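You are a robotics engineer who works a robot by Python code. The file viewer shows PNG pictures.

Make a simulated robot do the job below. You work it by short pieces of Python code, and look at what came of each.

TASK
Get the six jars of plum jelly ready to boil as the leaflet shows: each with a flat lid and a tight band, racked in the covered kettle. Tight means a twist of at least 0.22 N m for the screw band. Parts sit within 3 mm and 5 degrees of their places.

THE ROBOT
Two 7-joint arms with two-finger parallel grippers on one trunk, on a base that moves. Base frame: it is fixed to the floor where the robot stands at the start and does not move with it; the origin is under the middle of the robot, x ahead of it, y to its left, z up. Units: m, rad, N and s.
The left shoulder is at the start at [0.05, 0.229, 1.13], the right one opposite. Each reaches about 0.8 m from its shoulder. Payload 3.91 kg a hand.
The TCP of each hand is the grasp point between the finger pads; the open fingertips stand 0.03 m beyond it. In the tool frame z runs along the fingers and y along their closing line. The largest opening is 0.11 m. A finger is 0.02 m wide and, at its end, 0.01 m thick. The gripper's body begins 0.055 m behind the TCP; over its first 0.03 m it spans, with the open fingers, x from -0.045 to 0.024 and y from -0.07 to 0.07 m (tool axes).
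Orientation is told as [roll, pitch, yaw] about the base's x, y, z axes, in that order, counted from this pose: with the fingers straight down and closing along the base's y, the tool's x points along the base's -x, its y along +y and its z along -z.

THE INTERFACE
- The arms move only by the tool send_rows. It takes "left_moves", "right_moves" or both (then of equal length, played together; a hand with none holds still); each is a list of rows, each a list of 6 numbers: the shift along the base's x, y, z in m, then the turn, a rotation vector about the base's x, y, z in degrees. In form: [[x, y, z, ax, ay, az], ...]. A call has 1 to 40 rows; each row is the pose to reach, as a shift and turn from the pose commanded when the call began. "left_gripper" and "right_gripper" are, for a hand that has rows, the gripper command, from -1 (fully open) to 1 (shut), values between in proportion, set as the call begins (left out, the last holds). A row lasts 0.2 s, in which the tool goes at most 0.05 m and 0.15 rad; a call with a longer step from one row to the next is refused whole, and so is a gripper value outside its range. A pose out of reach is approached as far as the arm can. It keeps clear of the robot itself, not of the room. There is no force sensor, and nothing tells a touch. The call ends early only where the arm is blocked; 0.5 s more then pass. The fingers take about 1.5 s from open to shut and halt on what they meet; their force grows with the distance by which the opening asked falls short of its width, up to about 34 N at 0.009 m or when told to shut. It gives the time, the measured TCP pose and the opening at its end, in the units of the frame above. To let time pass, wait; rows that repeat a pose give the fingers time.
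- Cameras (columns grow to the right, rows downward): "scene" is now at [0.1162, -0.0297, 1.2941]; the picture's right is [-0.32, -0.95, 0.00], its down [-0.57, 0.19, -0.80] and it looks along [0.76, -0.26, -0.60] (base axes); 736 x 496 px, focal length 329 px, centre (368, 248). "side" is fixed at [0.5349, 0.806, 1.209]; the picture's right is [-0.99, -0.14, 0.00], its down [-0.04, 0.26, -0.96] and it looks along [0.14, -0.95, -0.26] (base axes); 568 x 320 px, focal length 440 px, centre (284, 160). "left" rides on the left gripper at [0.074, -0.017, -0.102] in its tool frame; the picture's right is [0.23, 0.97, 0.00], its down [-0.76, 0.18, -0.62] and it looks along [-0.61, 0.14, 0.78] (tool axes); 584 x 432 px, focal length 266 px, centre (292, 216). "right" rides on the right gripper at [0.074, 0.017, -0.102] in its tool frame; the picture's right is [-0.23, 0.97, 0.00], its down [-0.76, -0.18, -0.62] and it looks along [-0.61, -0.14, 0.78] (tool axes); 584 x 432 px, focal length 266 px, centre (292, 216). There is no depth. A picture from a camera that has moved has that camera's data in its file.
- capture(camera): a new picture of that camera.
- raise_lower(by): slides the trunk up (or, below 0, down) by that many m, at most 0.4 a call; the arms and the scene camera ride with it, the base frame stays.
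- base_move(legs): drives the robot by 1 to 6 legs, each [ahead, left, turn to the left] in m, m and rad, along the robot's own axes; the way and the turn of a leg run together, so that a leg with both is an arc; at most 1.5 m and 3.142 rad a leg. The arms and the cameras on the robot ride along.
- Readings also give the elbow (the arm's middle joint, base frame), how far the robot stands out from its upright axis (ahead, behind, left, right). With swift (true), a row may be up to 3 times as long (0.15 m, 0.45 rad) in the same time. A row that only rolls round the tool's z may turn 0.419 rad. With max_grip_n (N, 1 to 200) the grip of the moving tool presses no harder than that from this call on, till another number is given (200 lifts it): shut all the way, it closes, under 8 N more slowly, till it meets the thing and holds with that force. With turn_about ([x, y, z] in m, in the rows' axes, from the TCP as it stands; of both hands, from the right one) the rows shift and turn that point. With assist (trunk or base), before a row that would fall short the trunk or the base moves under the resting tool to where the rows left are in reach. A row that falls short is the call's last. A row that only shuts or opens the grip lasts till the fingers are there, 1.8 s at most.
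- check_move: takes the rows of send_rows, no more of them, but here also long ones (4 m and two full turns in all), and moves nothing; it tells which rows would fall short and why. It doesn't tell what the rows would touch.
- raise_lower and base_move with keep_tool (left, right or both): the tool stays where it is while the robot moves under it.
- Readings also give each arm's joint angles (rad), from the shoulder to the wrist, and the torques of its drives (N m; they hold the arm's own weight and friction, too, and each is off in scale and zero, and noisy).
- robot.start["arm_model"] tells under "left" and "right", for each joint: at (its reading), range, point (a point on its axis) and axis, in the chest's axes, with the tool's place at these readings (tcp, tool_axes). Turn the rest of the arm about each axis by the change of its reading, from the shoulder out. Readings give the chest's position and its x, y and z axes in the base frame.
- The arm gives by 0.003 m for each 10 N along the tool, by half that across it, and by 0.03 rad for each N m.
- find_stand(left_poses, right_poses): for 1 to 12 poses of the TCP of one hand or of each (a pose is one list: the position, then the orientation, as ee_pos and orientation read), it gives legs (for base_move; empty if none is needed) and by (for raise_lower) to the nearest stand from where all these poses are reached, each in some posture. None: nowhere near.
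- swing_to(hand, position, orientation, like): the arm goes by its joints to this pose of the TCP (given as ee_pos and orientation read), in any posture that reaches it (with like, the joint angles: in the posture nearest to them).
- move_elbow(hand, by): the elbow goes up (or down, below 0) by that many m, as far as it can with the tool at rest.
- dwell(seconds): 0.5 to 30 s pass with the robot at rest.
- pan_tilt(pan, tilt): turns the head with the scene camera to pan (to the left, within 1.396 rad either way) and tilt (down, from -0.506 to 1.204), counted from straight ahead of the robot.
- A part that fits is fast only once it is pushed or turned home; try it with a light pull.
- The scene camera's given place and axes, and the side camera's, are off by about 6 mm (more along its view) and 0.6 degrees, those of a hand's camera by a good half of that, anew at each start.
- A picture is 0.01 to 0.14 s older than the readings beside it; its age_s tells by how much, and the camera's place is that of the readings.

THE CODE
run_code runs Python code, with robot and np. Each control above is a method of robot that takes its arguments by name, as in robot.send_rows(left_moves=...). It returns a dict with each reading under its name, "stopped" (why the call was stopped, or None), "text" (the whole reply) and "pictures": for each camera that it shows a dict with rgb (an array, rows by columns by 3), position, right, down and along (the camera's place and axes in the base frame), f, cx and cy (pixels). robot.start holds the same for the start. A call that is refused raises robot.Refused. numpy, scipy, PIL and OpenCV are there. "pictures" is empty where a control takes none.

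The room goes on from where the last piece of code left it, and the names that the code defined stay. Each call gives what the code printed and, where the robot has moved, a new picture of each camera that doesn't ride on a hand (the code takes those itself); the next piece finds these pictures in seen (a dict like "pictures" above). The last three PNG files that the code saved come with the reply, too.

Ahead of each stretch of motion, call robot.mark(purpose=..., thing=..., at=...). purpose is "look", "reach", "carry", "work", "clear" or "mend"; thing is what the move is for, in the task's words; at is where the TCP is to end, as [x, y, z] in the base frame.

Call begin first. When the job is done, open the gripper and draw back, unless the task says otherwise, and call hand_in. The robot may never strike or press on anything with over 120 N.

Request:
begin()

```text
The code runs in /workdir/runs/start0.
t: 0.0
left_ee_pos: [0.3457, 0.0687, 1.1979]
left_orientation: [-0.001, 0.001, 0.0]
left_width: 0.11
left_joint angles: [2.002, 0.419, -1.22, 1.744, 2.093, -1.981, 1.508]
left_joint torques: [9.11, -0.32, 5.98, -3.49, 0.04, -0.08, 0.01]
left_elbow: [0.3098, 0.3373, 1.2579]
right_ee_pos: [0.2892, -0.1991, 1.1711]
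right_orientation: [0.002, 0.002, 0.002]
right_width: 0.1099
right_joint angles: [-0.148, 2.382, 0.785, 2.114, -0.627, 1.522, -2.22]
right_joint torques: [5.57, 3.93, 3.09, -5.05, -0.04, -0.06, 0.06]
right_elbow: [0.0983, -0.4348, 1.3571]
trunk travel left (down, up): [-0.35, 0.153]
robot x, y, heading: [0.0049, 0.0007, 0.001]
stands out: [0.392, 0.295, 0.403, 0.504]
chest position: [0.0003, 0.0003, 1.1292]
chest axes: [[1.0, 0.0, 0.0], [0.0, 1.0, 0.0], [0.0, 0.0, 1.0]]
head pan, tilt: [-0.328, 0.641]
at 0 s; pictures: scene, side
```

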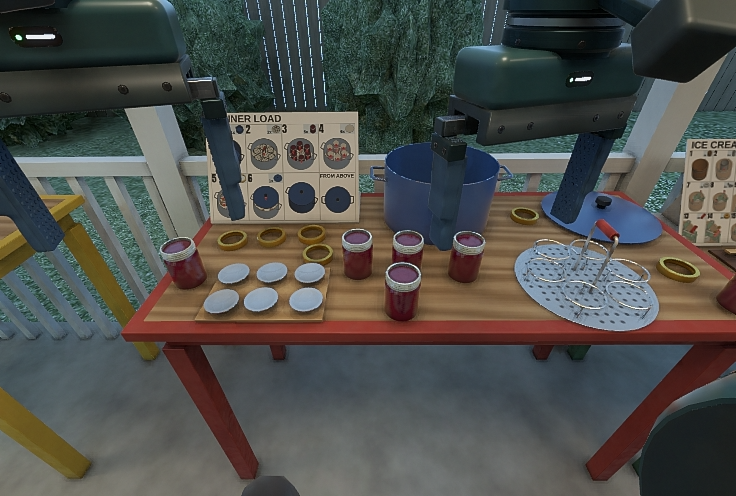

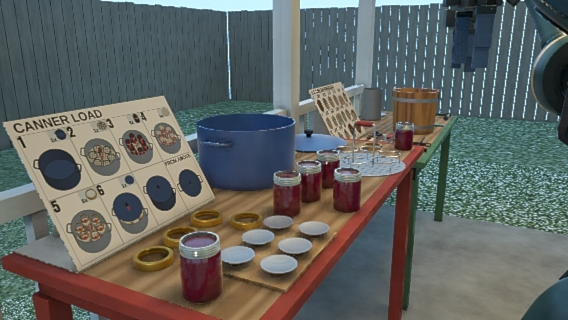

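```python
from PIL import Image
import cv2, json
print(robot.start.keys())
print(json.dumps(robot.start['arm_model'], default=lambda o: np.array(o).tolist()))
P0=robot.start['pictures']
for k,v in P0.items(): print(k,{a:(b if a!='rgb' else b.shape) for a,b in v.items()})
def save(img,name,box=None,s=1):
    if box is not None: img=img[box[1]:box[3],box[0]:box[2]]
    if s!=1: img=cv2.resize(img,None,fx=s,fy=s,interpolation=cv2.INTER_CUBIC)
    Image.fromarray(img).save(name)
save(P0['side']['rgb'],'a.png',(0,80,230,290),5)
l=robot.capture(camera='left'); r=robot.capture(camera='right')
print(l.keys())
save(l['pictures']['left']['rgb'],'l.png',s=2); save(r['pictures']['right']['rgb'],'r.png',s=2)
```

```text
dict_keys(['stopped', 'text', 't', 'left_ee_pos', 'left_orientation', 'left_width', 'left_joint angles', 'left_joint torques', 'left_elbow', 'right_ee_pos', 'right_orientation', 'right_width', 'right_joint angles', 'right_joint torques', 'right_elbow', 'trunk travel left (down, up)', 'robot x, y, heading', 'stands out', 'chest position', 'chest axes', 'head pan, tilt', 'pictures', 'arm_model'])
{"left": {"at": [2.00224, 0.4194, -1.22033, 1.74289, 2.09317, -1.98077, 1.50831], "range": [[-1.15192, 2.96706], [-0.40143, 2.56563], [-2.56563, 2.56563], [0.03491, 2.51327], [-2.86234, 2.86234], [-2.00713, 2.00713], [-3.00197, 3.00197]], "point": [[0.05, 0.1646, 0.0], [0.05, 0.229, 0.0], [0.1272, 0.2669, 0.0355], [0.3113, 0.3381, 0.1278], [0.3339, 0.2553, 0.1753], [0.3459, 0.0687, 0.2568], [0.3459, 0.0687, 0.2018]], "axis": [[0.0, -1.0, 0.0], [-0.4182, 0.0, 0.9083], [-0.8296, -0.4072, -0.382], [0.5198, -0.3136, -0.7947], [-0.0588, 0.9149, -0.3995], [-0.998, -0.064, 0.0003], [0.0002, 0.0009, 1.0]], "slides": [false, false, false, false, false, false, false], "tcp": [0.3459, 0.0685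, 0.0668], "tool_axes": [[-1.0, -0.0015, 0.0002], [-0.0015, 1.0, -0.0009], [-0.0002, -0.0009, -1.0]]}, "right": {"at": [-0.14888, 2.38237, 0.7861, 2.11412, -0.6264, 1.52123, -2.22076], "range": [[-1.15192, 2.96706], [-0.40143, 2.56563], [-2.56563, 2.56563], [0.03491, 2.51327], [-2.86234, 2.86234], [-2.00713, 2.00713], [-3.00197, 3.00197]], "point": [[0.05, -0.1646, 0.0], [0.05, -0.229, 0.0], [0.06, -0.293, 0.0667], [0.0988, -0.4321, 0.2299], [0.1666, -0.3622, 0.2415], [0.2899, -0.2, 0.2316], [0.2899, -0.1999, 0.1766]], "axis": [[0.0, -1.0, 0.0], [-0.9889, 0.0, 0.1484], [0.1077, -0.6883, 0.7174], [-0.6276, 0.5126, 0.586], [0.6043, 0.7953, -0.0484], [-0.7962, 0.605, 0.0005], [0.0003, 0.0012, -1.0]], "slides": [false, false, false, false, false, false, false], "tcp": [0.29, -0.1998, 0.0416], "tool_axes": [[-1.0, -0.0001, -0.0003], [-0.0001, 1.0, 0.0012], [0.0003, 0.0012, -1.0]]}}
scene {'position': array([ 0.1162, -0.0297,  1.2941]), 'right': array([-0.3228, -0.9465,  0.    ]), 'down': array([-0.5653,  0.1928, -0.8021]), 'along': array([ 0.7591, -0.2589, -0.5972]), 'f': 328.9, 'cx': 368.0, 'cy': 248.0, 'age_s': 0.042, 'rgb': (496, 736, 3)}
right {'position': array([ 0.2156, -0.1823,  1.2726]), 'right': array([0.2261, 0.9741, 0.0012]), 'down': array([ 0.7614, -0.1775,  0.6234]), 'along': array([ 0.6076, -0.14  , -0.7818]), 'f': 266.4, 'cx': 292.0, 'cy': 216.0, 'age_s': 0.043, 'rgb': (432, 584, 3)}
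left {'position': array([0.2721, 0.0499, 1.2984]), 'right': array([-2.272e-01,  9.738e-01, -4.000e-04]), 'down': array([0.7611, 0.1779, 0.6238]), 'along': array([ 0.6075,  0.1414, -0.7816]), 'f': 266.4, 'cx': 292.0, 'cy': 216.0, 'age_s': 0.027, 'rgb': (432, 584, 3)}
side {'position': array([0.5349, 0.806 , 1.209 ]), 'right': array([-0.9896, -0.1441,  0.    ]), 'down': array([-0.0378,  0.2597, -0.965 ]), 'along': array([ 0.139 , -0.9549, -0.2624]), 'f': 439.6, 'cx': 284.0, 'cy': 160.0, 'age_s': 0.025, 'rgb': (320, 568, 3)}
dict_keys(['stopped', 'text', 'taken', 'pictures'])
at 0 s; pictures: a.png, l.png, r.png
```

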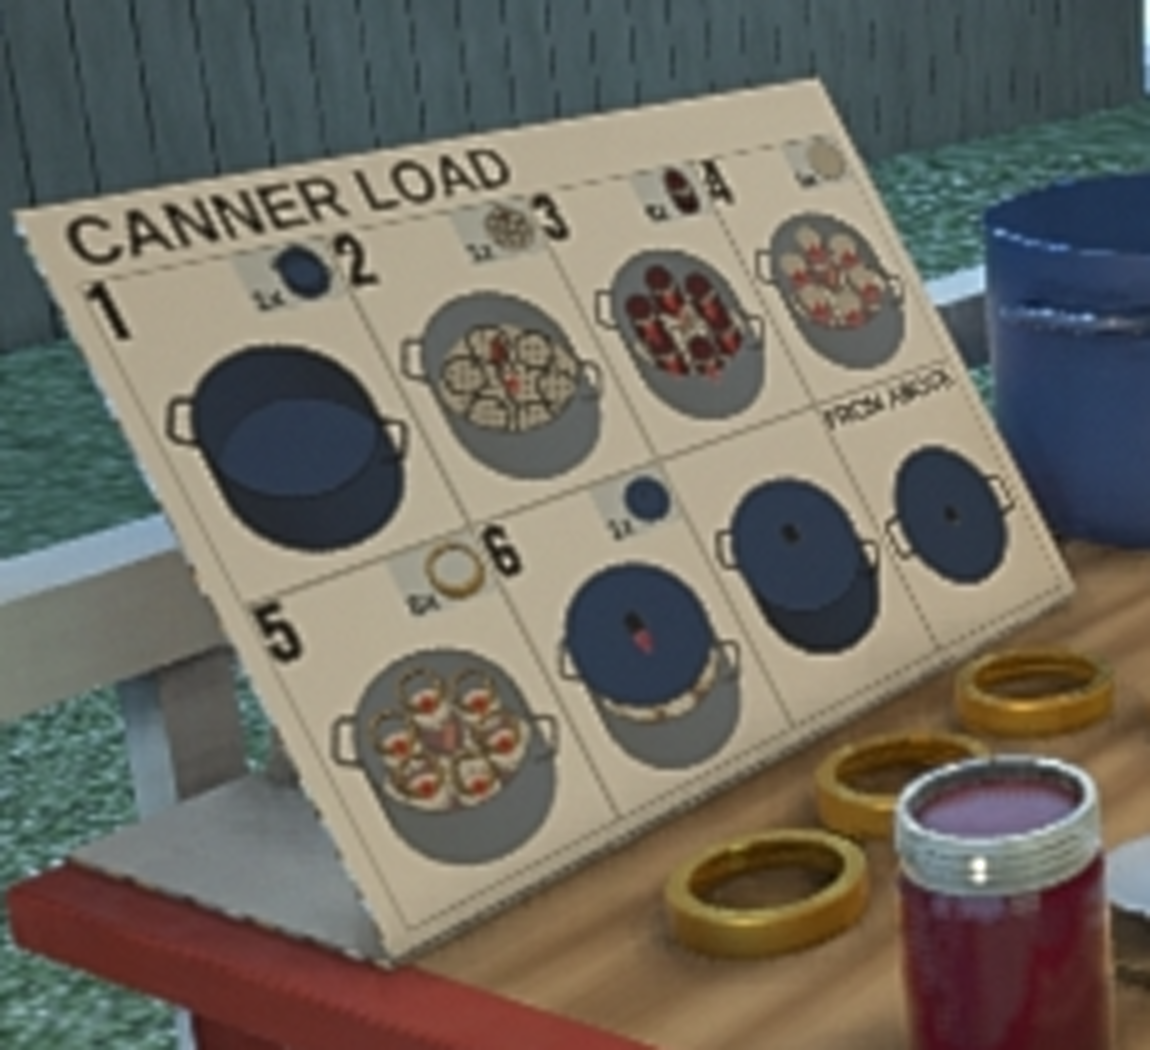

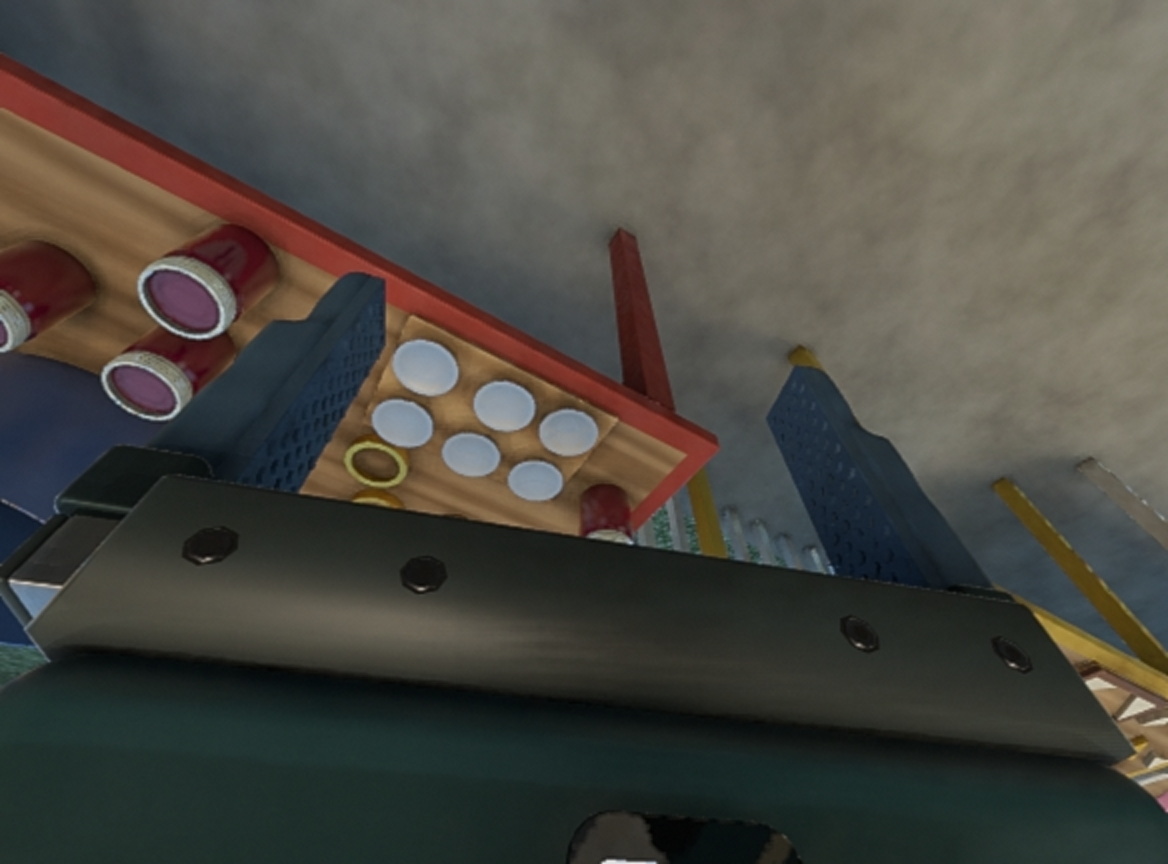

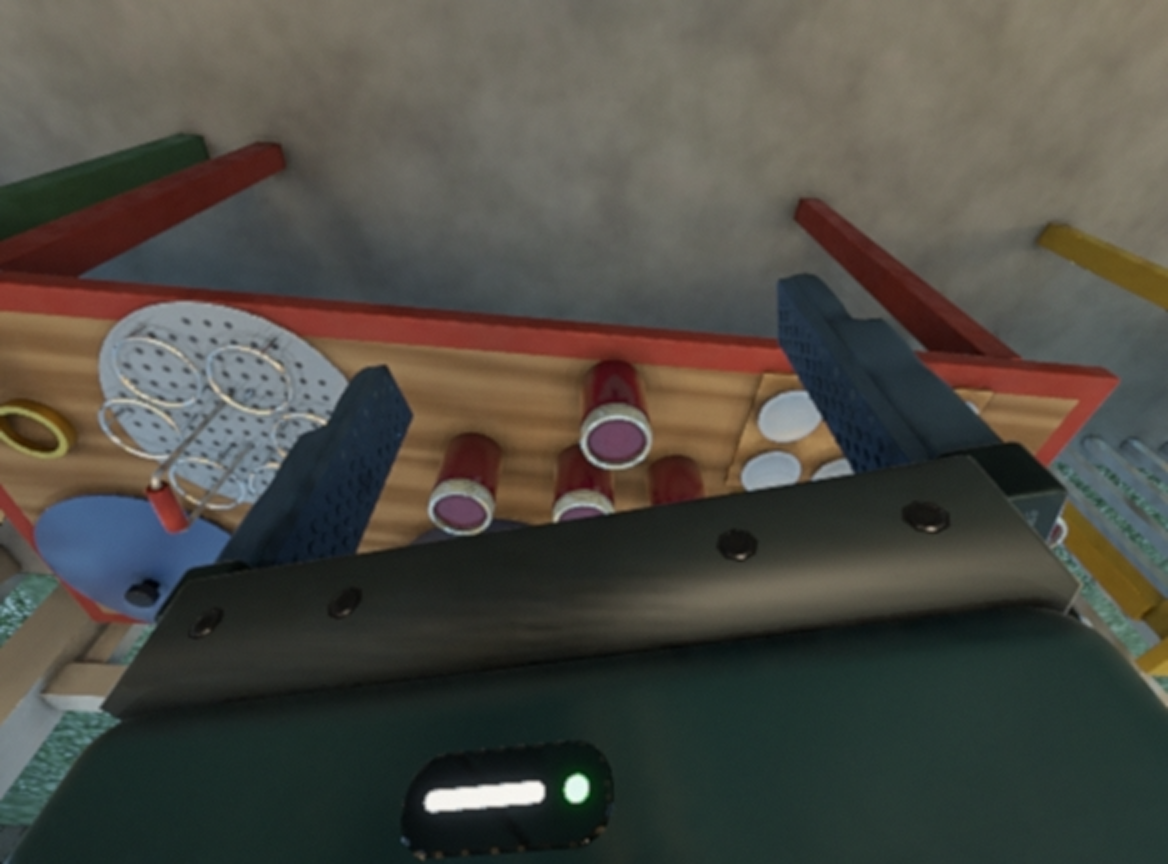

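```python
save(P0['scene']['rgb'],'a.png',(195,100,375,235),7)
save(P0['scene']['rgb'],'b.png',(140,190,500,340),4)
save(P0['scene']['rgb'],'c.png',(360,130,736,340),4)
```

```text
at 0 s; pictures: a.png, b.png, c.png
```

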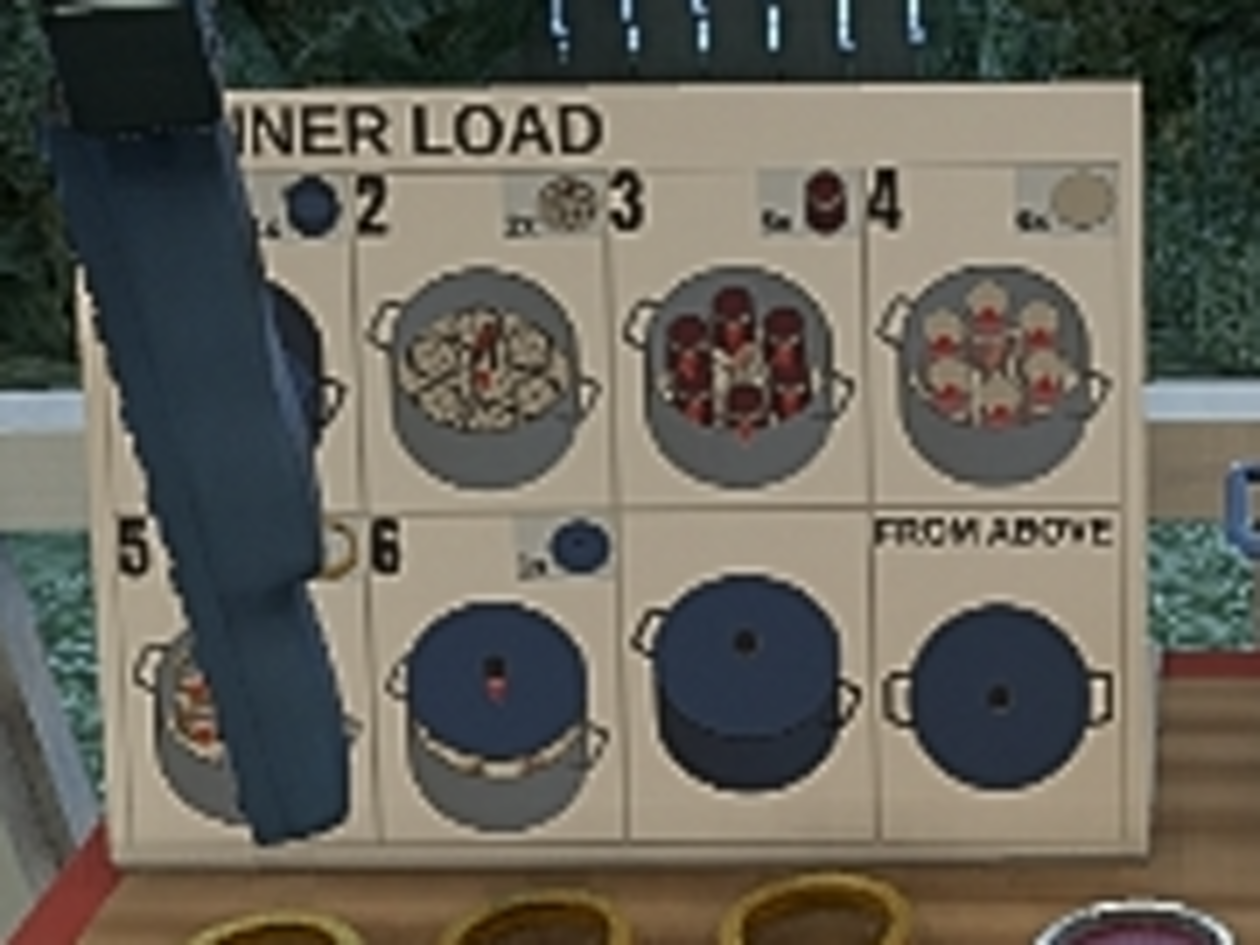

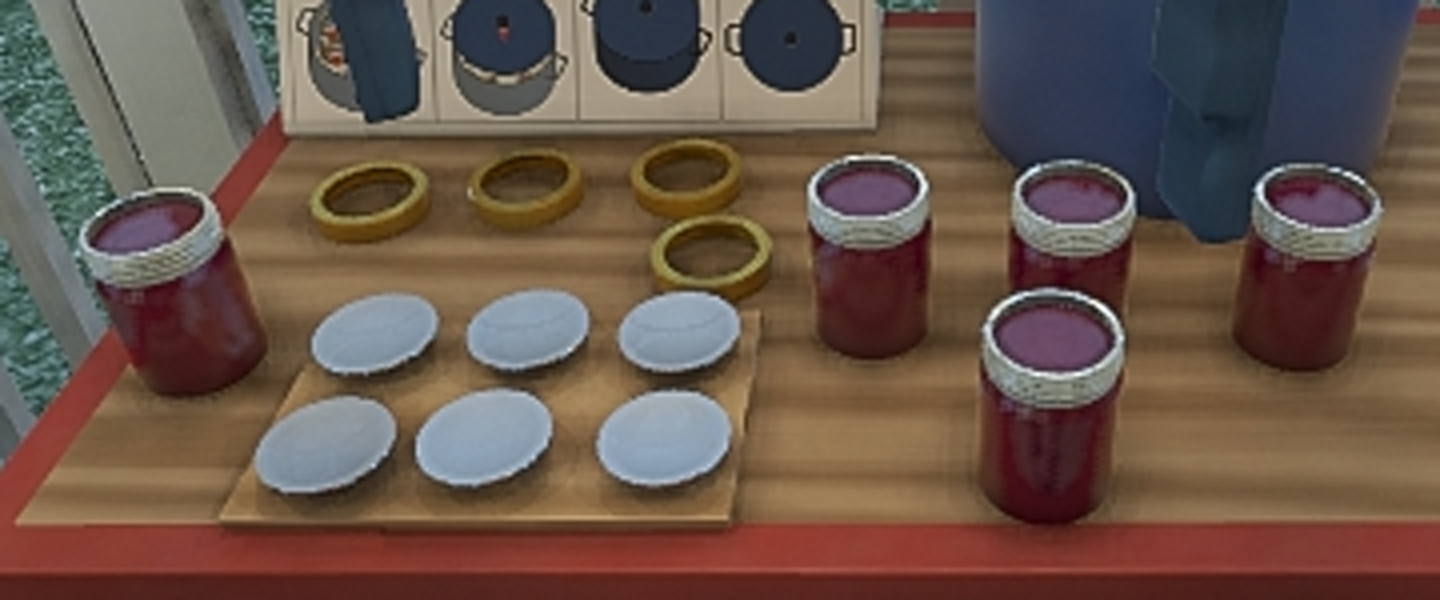

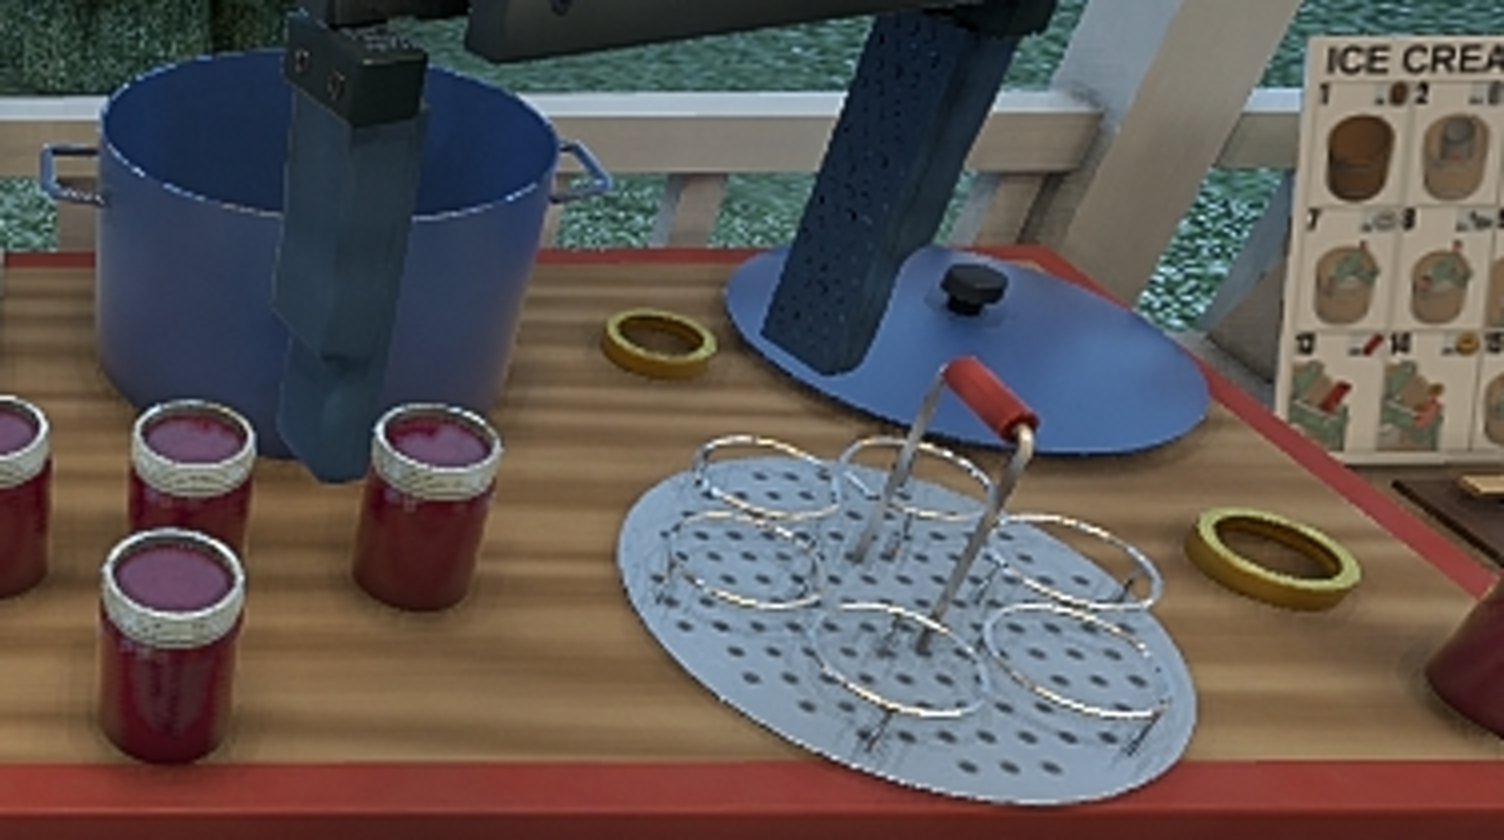

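```python
def ray(c,u,v):
    d=np.array(c['along'])+np.array(c['right'])*(u-c['cx'])/c['f']+np.array(c['down'])*(v-c['cy'])/c['f']
    return np.array(c['position']),d/np.linalg.norm(d)
def onz(c,u,v,z):
    o,d=ray(c,u,v); return o+d*(z-o[2])/d[2]
def proj(c,p):
    q=np.atleast_2d(p)-np.array(c['position'])
    z=q@np.array(c['along'])
    r=np.stack([c['cx']+c['f']*(q@np.array(c['right']))/z, c['cy']+c['f']*(q@np.array(c['down']))/z],-1)
    return r if np.ndim(p)>1 else r[0]
def tri(obs):
    A=np.zeros((3,3));b=np.zeros(3)
    for c,u,v in obs:
        o,d=ray(c,u,v);M=np.eye(3)-np.outer(d,d);A+=M;b+=M@o
    p=np.linalg.solve(A,b)
    return p,[np.round(proj(c,p)-[u,v],1) for c,u,v in obs]
np.set_printoptions(precision=4,suppress=True,linewidth=160)
S,D,L,R=P0['scene'],P0['side'],P0['left'],P0['right']
print('front jar top',tri([(S,403,274.3),(D,347.5,171.5),(L,94,148.5),(R,308,220)]))
print('left jar top',tri([(S,177.5,246.5),(D,199.5,239.5)]))
print('jar r top',tri([(S,469.3,239),(D,328,153),(R,231,255)]))
print('table corner',tri([(S,122,333),(L,359,221),(R,559,187)]))
print('lid',tri([(S,306,299.5),(D,314,228),(L,212.5,183.5),(R,395,208)]))
print('knob',tri([(S,603.5,200.5),(D,308.5,131),(R,71,297)]))
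print('handle',tri([(S,607.5,229.5),(D,366,123.5),(R,84,254)]))
save(D['rgb'],'a.png',(180,80,460,230),5)
save(D['rgb'],'b.png',(110,160,380,320),5)
```

```text
front jar top (array([ 0.5249, -0.2269,  0.8976]), [array([-4.9,  0.6]), array([1.9, 2. ]), array([-5.6,  0.9]), array([-1.8,  1.3])])
left jar top (array([0.7675, 0.1674, 0.8896]), [array([-0. , -1.3]), array([0.8, 1.4])])
jar r top (array([ 0.5808, -0.4021,  0.8996]), [array([-4. ,  0.3]), array([1.6, 1. ]), array([-3.6,  2.4])])
table corner (array([0.627 , 0.2827, 0.8122]), [array([-8.7,  2.4]), array([-5. , -1.5]), array([-0.3,  1.5])])
lid (array([ 0.5933, -0.0515,  0.8251]), [array([-5.7,  0.4]), array([1.2, 1. ]), array([-3.5, -0.8]), array([-2.2,  1.1])])
knob (array([ 0.6806, -0.9064,  0.8543]), [array([-3.5, -1. ]), array([1.3, 1.9]), array([-4.1,  2.1])])
handle (array([ 0.4712, -0.6292,  0.9453]), [array([-4.2, -0.5]), array([0.9, 0.9]), array([-4.5,  1.3])])
at 0 s; pictures: a.png, b.png
```

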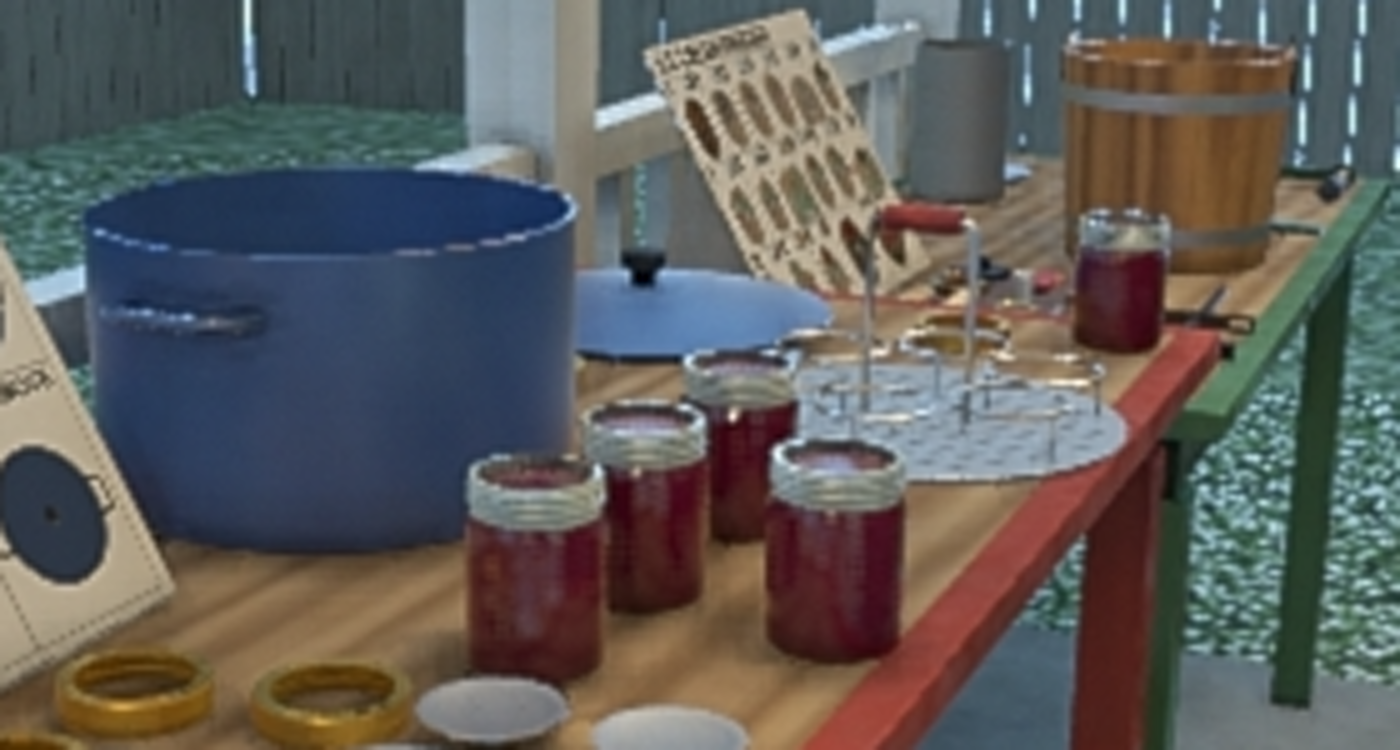

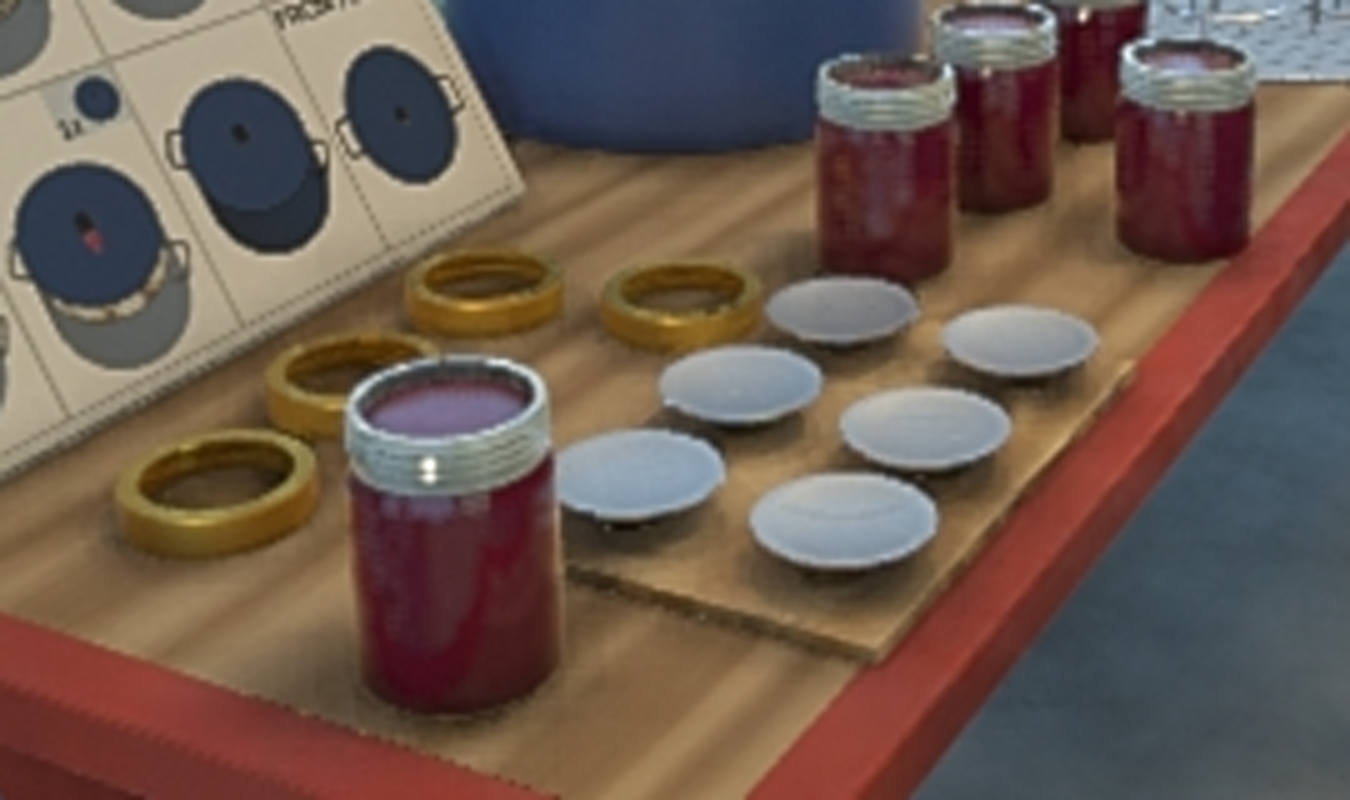

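```python
from scipy.optimize import least_squares
def circ(c,r,n=72,z=None):
    t=np.linspace(0,2*np.pi,n,endpoint=False)
    return np.stack([c[0]+r*np.cos(t),c[1]+r*np.sin(t),np.full(n,c[2])],1)
def fitcirc(obs,x0,fixz=None,fixr=None):
    # obs: list of (cam, [(u,v)...])
    def unpack(x):
        return x[0],x[1],(fixz if fixz is not None else x[2]),(fixr if fixr is not None else x[3])
    def res(x):
        cx,cy,z,r=unpack(x);out=[]
        for c,pts in obs:
            q=proj(c,circ([cx,cy,z],r,720))
            for p in pts:
                d=np.linalg.norm(q-p,axis=1);i=d.argmin()
                t=q[(i+1)%720]-q[i-1];t/=np.linalg.norm(t)
                e=np.array(p)-q[i]
                out.append(t[0]*e[1]-t[1]*e[0])
        return np.array(out)
    s=least_squares(res,x0,x_scale=0.01,diff_step=1e-4)
    return np.array(unpack(s.x)),np.sqrt(np.mean(s.fun**2))
def cr(pts,x0,y0,s): return [(x0+u/s,y0+v/s) for u,v in pts]
kS=cr([(100,120),(125,85),(180,62),(260,50),(440,68),(510,95),(555,140),(545,175),(490,205),(430,216),(270,210),(190,192),(125,160)],360,130,4)
kD=cr([(84,222),(130,190),(230,172),(330,168),(450,172),(540,186),(577,210),(540,235),(450,250),(330,257),(220,254),(130,241)],180,80,5)
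print('kettle rim',fitcirc([(S,kS),(D,kD)],[0.8,-0.4,0.97,0.14]))
rS=cr([(617,545),(640,490),(700,462),(800,457),(1160,610),(1197,700),(1160,775),(1040,804),(900,780),(760,725),(660,640)],360,130,4)
print('rack base',fitcirc([(S,rS)],[0.5,-0.6,0.8,0.14],fixz=0.81))
rR=cr([(98,365),(120,320),(190,300),(270,320),(345,372),(120,430)],0,0,2)
print('rack base',fitcirc([(S,rS),(R,rR)],[0.5,-0.6,0.8,0.14]))
for nm,pts in dict(a=[(700,470),(760,437),(842,480),(790,517),(720,500)],b=[(670,550),(730,513),(820,570),(770,607),(700,590)],c=[(812,635),(860,604),(985,680),(935,714),(850,685)],d=[(985,635),(1040,605),(1165,680),(1120,714),(1030,685)],e=[(990,545),(1030,516),(1158,580),(1115,606),(1030,582)],f=[(842,465),(890,440),(995,495),(950,517)]).items():
    print(nm,fitcirc([(S,cr(pts,360,130,4))],[*onz(S,*np.mean(cr(pts,360,130,4),0),0.845)[:2],0.8,0.035],fixz=0.845))
jS=cr([(982,340),(1000,303),(1050,289),(1105,303),(1124,335),(1100,368),(1050,378),(1000,368)],140,190,4)
jD=cr([(1120,58),(1150,43),(1190,39),(1235,46),(1254,60),(1230,74),(1185,78),(1140,72)],110,160,5)
print('jar rim',fitcirc([(S,jS),(D,jD)],[0.52,-0.22,0.9,0.033]))
print('jar bottom',onz(S,140+1050/4,190+520/4,0.805))
bS=cr([(651,255),(670,226),(715,214),(760,226),(773,250),(750,277),(705,287),(665,277)],140,190,4)
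bD=cr([(600,295),(630,270),(685,260),(740,270),(763,292),(735,315),(680,323),(625,315)],110,160,5)
print('band',fitcirc([(S,bS),(D,bD)],[0.7,-0.05,0.82,0.033]))
lS=cr([(597,445),(620,402),(670,390),(715,400),(733,432),(710,470),(660,486),(615,475)],140,190,4)
lD=cr([(942,340),(965,315),(1020,306),(1075,317),(1098,342),(1075,368),(1020,377),(965,365)],110,160,5)
print('lid',fitcirc([(S,lS),(D,lD)],[0.6,-0.05,0.82,0.033]))
```

```text
kettle rim (array([ 0.8294, -0.471 ,  0.97  ,  0.1446]), np.float64(1.188860039331579))
rack base (array([ 0.4702, -0.6423,  0.81  ,  0.1386]), np.float64(0.7409063047769456))
rack base (array([ 0.4476, -0.5954,  0.8433,  0.1266]), np.float64(2.5728369569828184))
a (array([ 0.5476, -0.6205,  0.845 ,  0.0394]), np.float64(0.6342570938506428))
b (array([ 0.4942, -0.553 ,  0.845 ,  0.0377]), np.float64(0.5783800791518431))
c (array([ 0.4121, -0.57  ,  0.845 ,  0.037 ]), np.float64(0.0765933601018057))
d (array([ 0.3847, -0.6502,  0.845 ,  0.037 ]), np.float64(0.05975677699815465))
e (array([ 0.4385, -0.7161,  0.845 ,  0.0374]), np.float64(0.26001556024120603))
f (array([ 0.5203, -0.6992,  0.845 ,  0.0381]), np.float64(0.31837353126653334))
jar rim (array([ 0.5277, -0.2376,  0.8977,  0.0326]), np.float64(0.6241478919250617))
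jar bottom [ 0.4969 -0.2297  0.805 ]
band (array([ 0.7564, -0.12  ,  0.8101,  0.0371]), np.float64(0.5484995855290331))
lid (array([ 0.5964, -0.0635,  0.8215,  0.0339]), np.float64(0.37248041900684187))
at 0 s; pictures: none, as the robot has not moved
```

```python
import time
zt=0.80
for nm,(u,v) in dict(fl=(122,334),fr=(735,332),br=(622,191),bl_near=(210,219),bm=(500,193),bm2=(370,193)).items():
    print(nm,onz(S,u,v,zt))
print('side fr',onz(D,180+1222/5,80+332/5,zt), 'R', onz(R,559,187,zt),onz(R,0,139,zt),onz(L,359,221,zt))
a=onz(S,122,334,zt);b=onz(S,735,332,zt)
e=(a-b)/np.linalg.norm(a-b); print('edge dir',e,np.arctan2(-e[0],e[1]))
n=np.array([e[1],-e[0],0]); print(n, 'edge dist',a@n)
items=dict(kettle=[0.829,-0.471,0],rack=[0.467,-0.635,0],knob=[0.68,-0.906,0],jarL=[0.7675,0.1674,0],jarF=[0.528,-0.235,0],jar6=onz(D,180+1122/5,80+216/5,0.896),
 j2=onz(S,357,236.5,.896),j3=onz(S,408,237.5,.896),j4=onz(S,469.3,239,.896),b1=onz(S,232,238,.815),b2=onz(S,271,235,.815),b3=onz(S,311.5,233,.815),b4=onz(S,318,252.5,.815),b5=onz(S,525,213.5,.815),b6=onz(S,679,267,.815),l1=onz(S,221.5,301,.82),l6=onz(S,310,273,.82))
for k,p in items.items(): p=np.array(p);print(k,p,'n,e',round(p@n,3),round(p@e,3))
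print(robot.find_stand(right_poses=[[0.91,-0.5,0.93,0,0,-0.3],[0.467,-0.635,0.96,0,0,-0.3]]))
help(robot)
```

```text
fl [0.6383 0.2761 0.8   ]
fr [ 0.273  -0.8095  0.8   ]
br [ 0.7716 -1.1332  0.8   ]
bl_near [1.0209 0.1381 0.8   ]
bm [ 0.8888 -0.7457  0.8   ]
bm2 [ 1.0249 -0.3465  0.8   ]
side fr [ 0.2255 -0.9685  0.8   ] R [0.6341 0.2943 0.8   ] [ 0.2841 -0.7496  0.8   ] [0.6376 0.3021 0.8   ]
edge dir [0.319  0.9478 0.    ] -0.32462280651274183
[ 0.9478 -0.319   0.    ] edge dist 0.5169312142944514
kettle [ 0.829 -0.471  0.   ] n,e 0.936 -0.182
rack [ 0.467 -0.635  0.   ] n,e 0.645 -0.453
knob [ 0.68  -0.906  0.   ] n,e 0.933 -0.642
jarL [0.7675 0.1674 0.    ] n,e 0.674 0.403
jarF [ 0.528 -0.235  0.   ] n,e 0.575 -0.054
jar6 [ 0.3128 -0.9452  0.896 ] n,e 0.598 -0.796
j2 [ 0.6685 -0.1934  0.896 ] n,e 0.695 0.03
j3 [ 0.6301 -0.2945  0.896 ] n,e 0.691 -0.078
j4 [ 0.5834 -0.4143  0.896 ] n,e 0.685 -0.207
b1 [0.8771 0.0762 0.815 ] n,e 0.807 0.352
b2 [ 0.8589 -0.019   0.815 ] n,e 0.82 0.256
b3 [ 0.8343 -0.1195  0.815 ] n,e 0.829 0.153
b4 [ 0.7468 -0.1182  0.815 ] n,e 0.745 0.126
b5 [ 0.7365 -0.7122  0.815 ] n,e 0.925 -0.44
b6 [ 0.4298 -0.8805  0.815 ] n,e 0.688 -0.697
l1 [0.646  0.0968 0.82  ] n,e 0.581 0.298
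l6 [ 0.6731 -0.0854  0.82  ] n,e 0.665 0.134
{'stopped': None, 'text': 'legs: [[0.225, -0.3, 0.0], [0.0, 0.0, 1.047]]\nby: 0.0', 'legs': [[0.225, -0.3, 0.0], [0.0, 0.0, 1.047]], 'by': 0.0, 'pictures': {}}
Help on Robot in module __main__ object:

class Robot(builtins.object)
 |  Methods defined here:
 |
 |  __getattr__(self, name)
 |
 |  __init__(self)
 |      Initialize self.  See help(type(self)) for accurate signature.
 |
 |  ----------------------------------------------------------------------
 |  Data descriptors defined here:
 |
 |  __dict__
 |      dictionary for instance variables
 |
 |  __weakref__
 |      list of weak references to the object
 |
 |  ----------------------------------------------------------------------
 |  Data and other attributes defined here:
 |
 |  Refused = <class '__main__.Refused'>
at 0 s; pictures: scene, side
```

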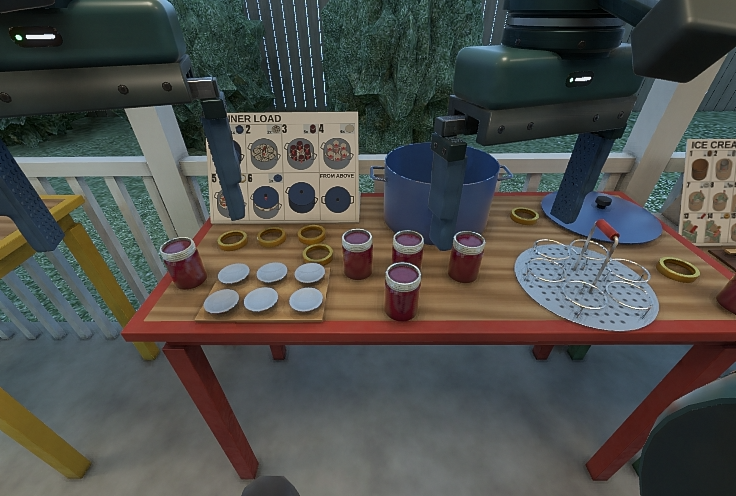

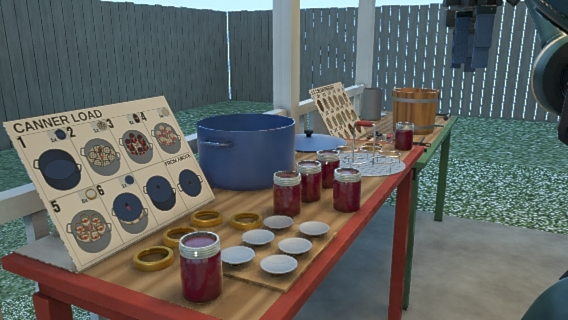

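```python
from scipy.spatial.transform import Rotation as Rot
def gam(img,g=0.6): return (255*(img/255.)**g).astype(np.uint8)
save(gam(D['rgb']),'a.png',(400,0,568,320),3)
save(gam(S['rgb']),'b.png',(0,0,736,496),2)
AM=robot.start['arm_model']
def fk(side,q,full=False):
    m=AM[side];Rm=np.eye(3);t=np.zeros(3);pts=[];axs=[]
    for i in range(7):
        p=np.array(m['point'][i]);a=np.array(m['axis'][i]);a=a/np.linalg.norm(a)
        pts.append(Rm@p+t);axs.append(Rm@a)
        r=Rot.from_rotvec(a*(q[i]-m['at'][i])).as_matrix()
        t=t+Rm@(p-r@p);Rm=Rm@r
    T=Rm@np.array(m['tcp'])+t;Ro=Rm@np.array(m['tool_axes']).T
    return (T,Ro,np.array(pts),np.array(axs)) if full else (T,Ro)
for side in ('left','right'):
    T,Ro,pts,axs=fk(side,np.zeros(7),True);print(side,T,'\n',Ro,'\n',np.c_[pts,axs])
```

```text
left [ 0.05    0.2289 -0.8001] 
 [[-1.      0.0001 -0.0001]
 [ 0.0001  1.     -0.    ]
 [ 0.0001 -0.     -1.    ]] 
 [[ 0.05    0.1646  0.      0.     -1.      0.    ]
 [ 0.05    0.229   0.      1.      0.      0.    ]
 [ 0.05    0.229  -0.093  -0.0001  0.      1.    ]
 [ 0.07    0.229  -0.31   -0.     -1.      0.0001]
 [ 0.0501  0.229  -0.4061  0.      0.      1.    ]
 [ 0.0501  0.229  -0.6101 -0.0001 -1.      0.0001]
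 [ 0.05    0.229  -0.6651  0.0001  0.      1.    ]]
right [ 0.05   -0.2292 -0.8   ] 
 [[-1.      0.      0.    ]
 [ 0.      1.     -0.0002]
 [-0.     -0.0002 -1.    ]] 
 [[ 0.05   -0.1646  0.      0.     -1.      0.    ]
 [ 0.05   -0.229   0.     -1.      0.      0.0001]
 [ 0.05   -0.229  -0.093  -0.     -0.0001 -1.    ]
 [ 0.07   -0.229  -0.31    0.     -1.      0.0001]
 [ 0.0499 -0.2291 -0.406   0.     -0.0002 -1.    ]
 [ 0.05   -0.2291 -0.61    0.0001 -1.      0.0002]
 [ 0.05   -0.2291 -0.665   0.     -0.0002 -1.    ]]
at 0 s; pictures: a.png, b.png
```

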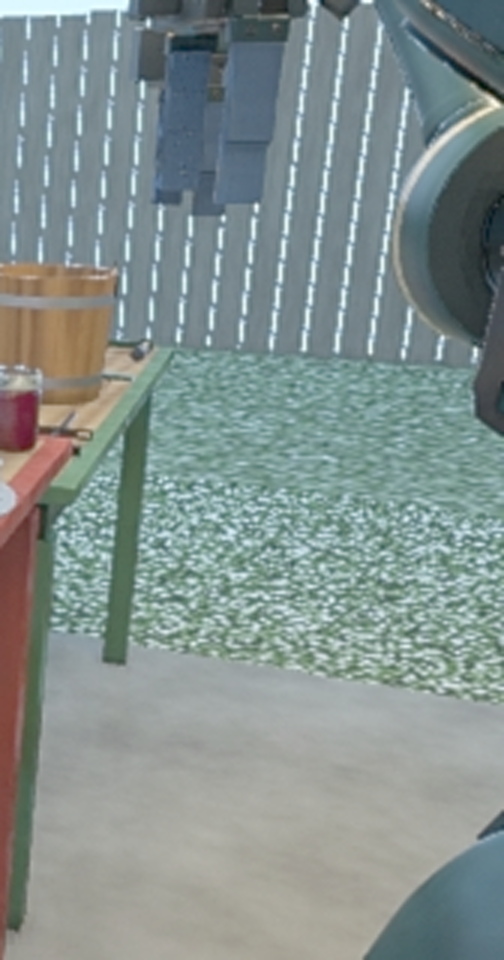

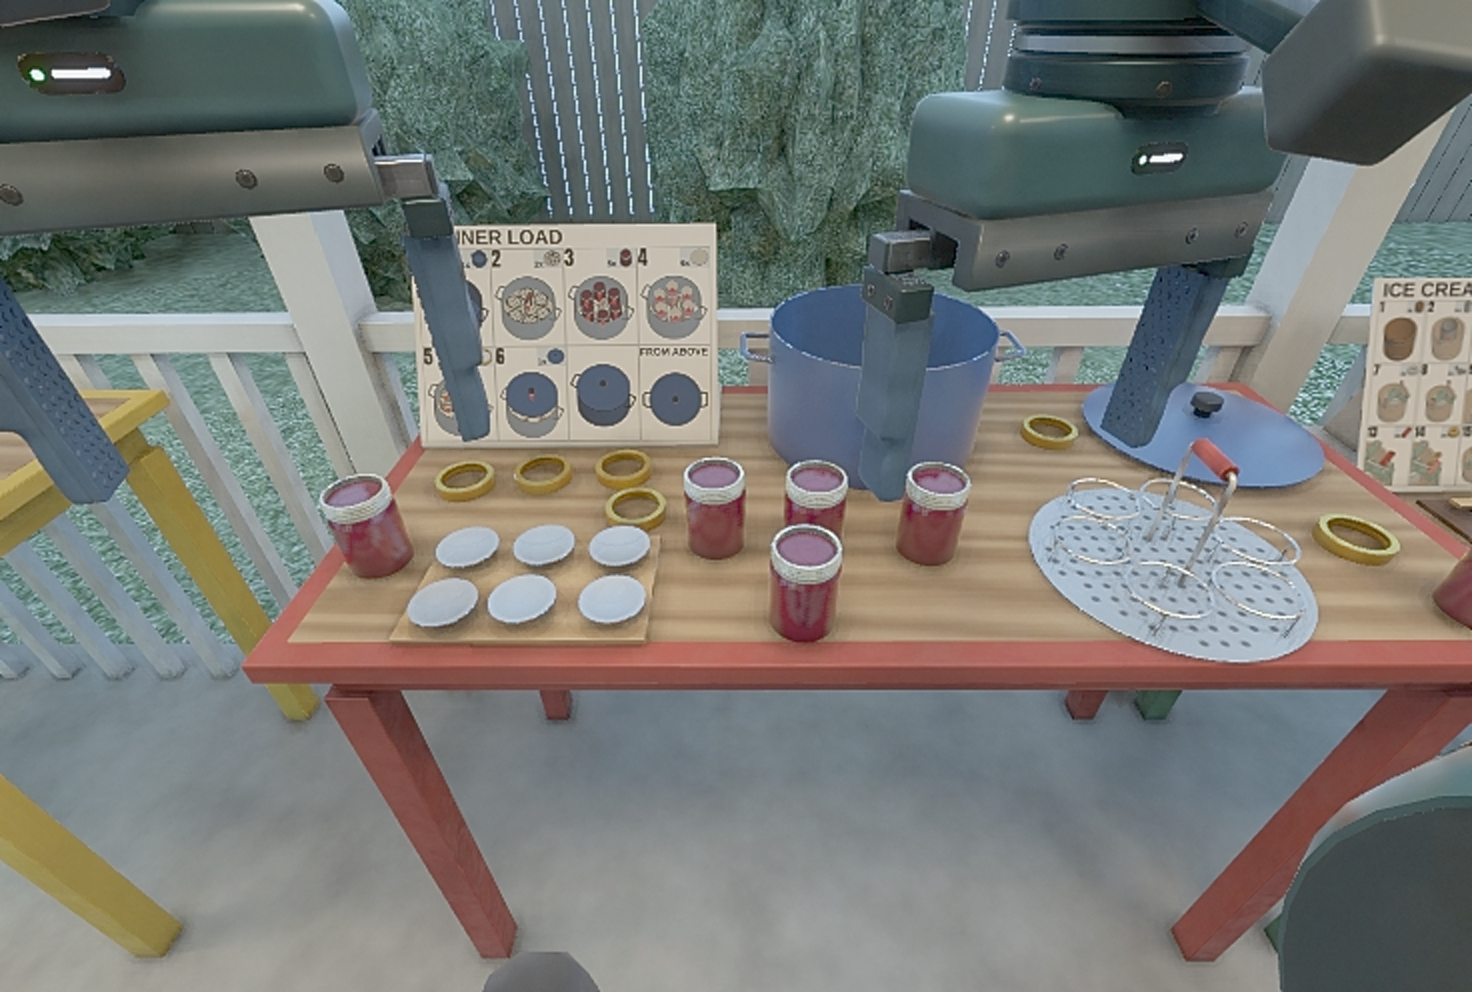

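```python
save(gam(L['rgb']),'a.png',(360,160,540,320),7)
save(gam(L['rgb']),'b.png',(20,120,220,280),6)
save(gam(S['rgb']),'c.png',(170,60,290,240),6)
```

```text
at 0 s; pictures: a.png, b.png, c.png
```

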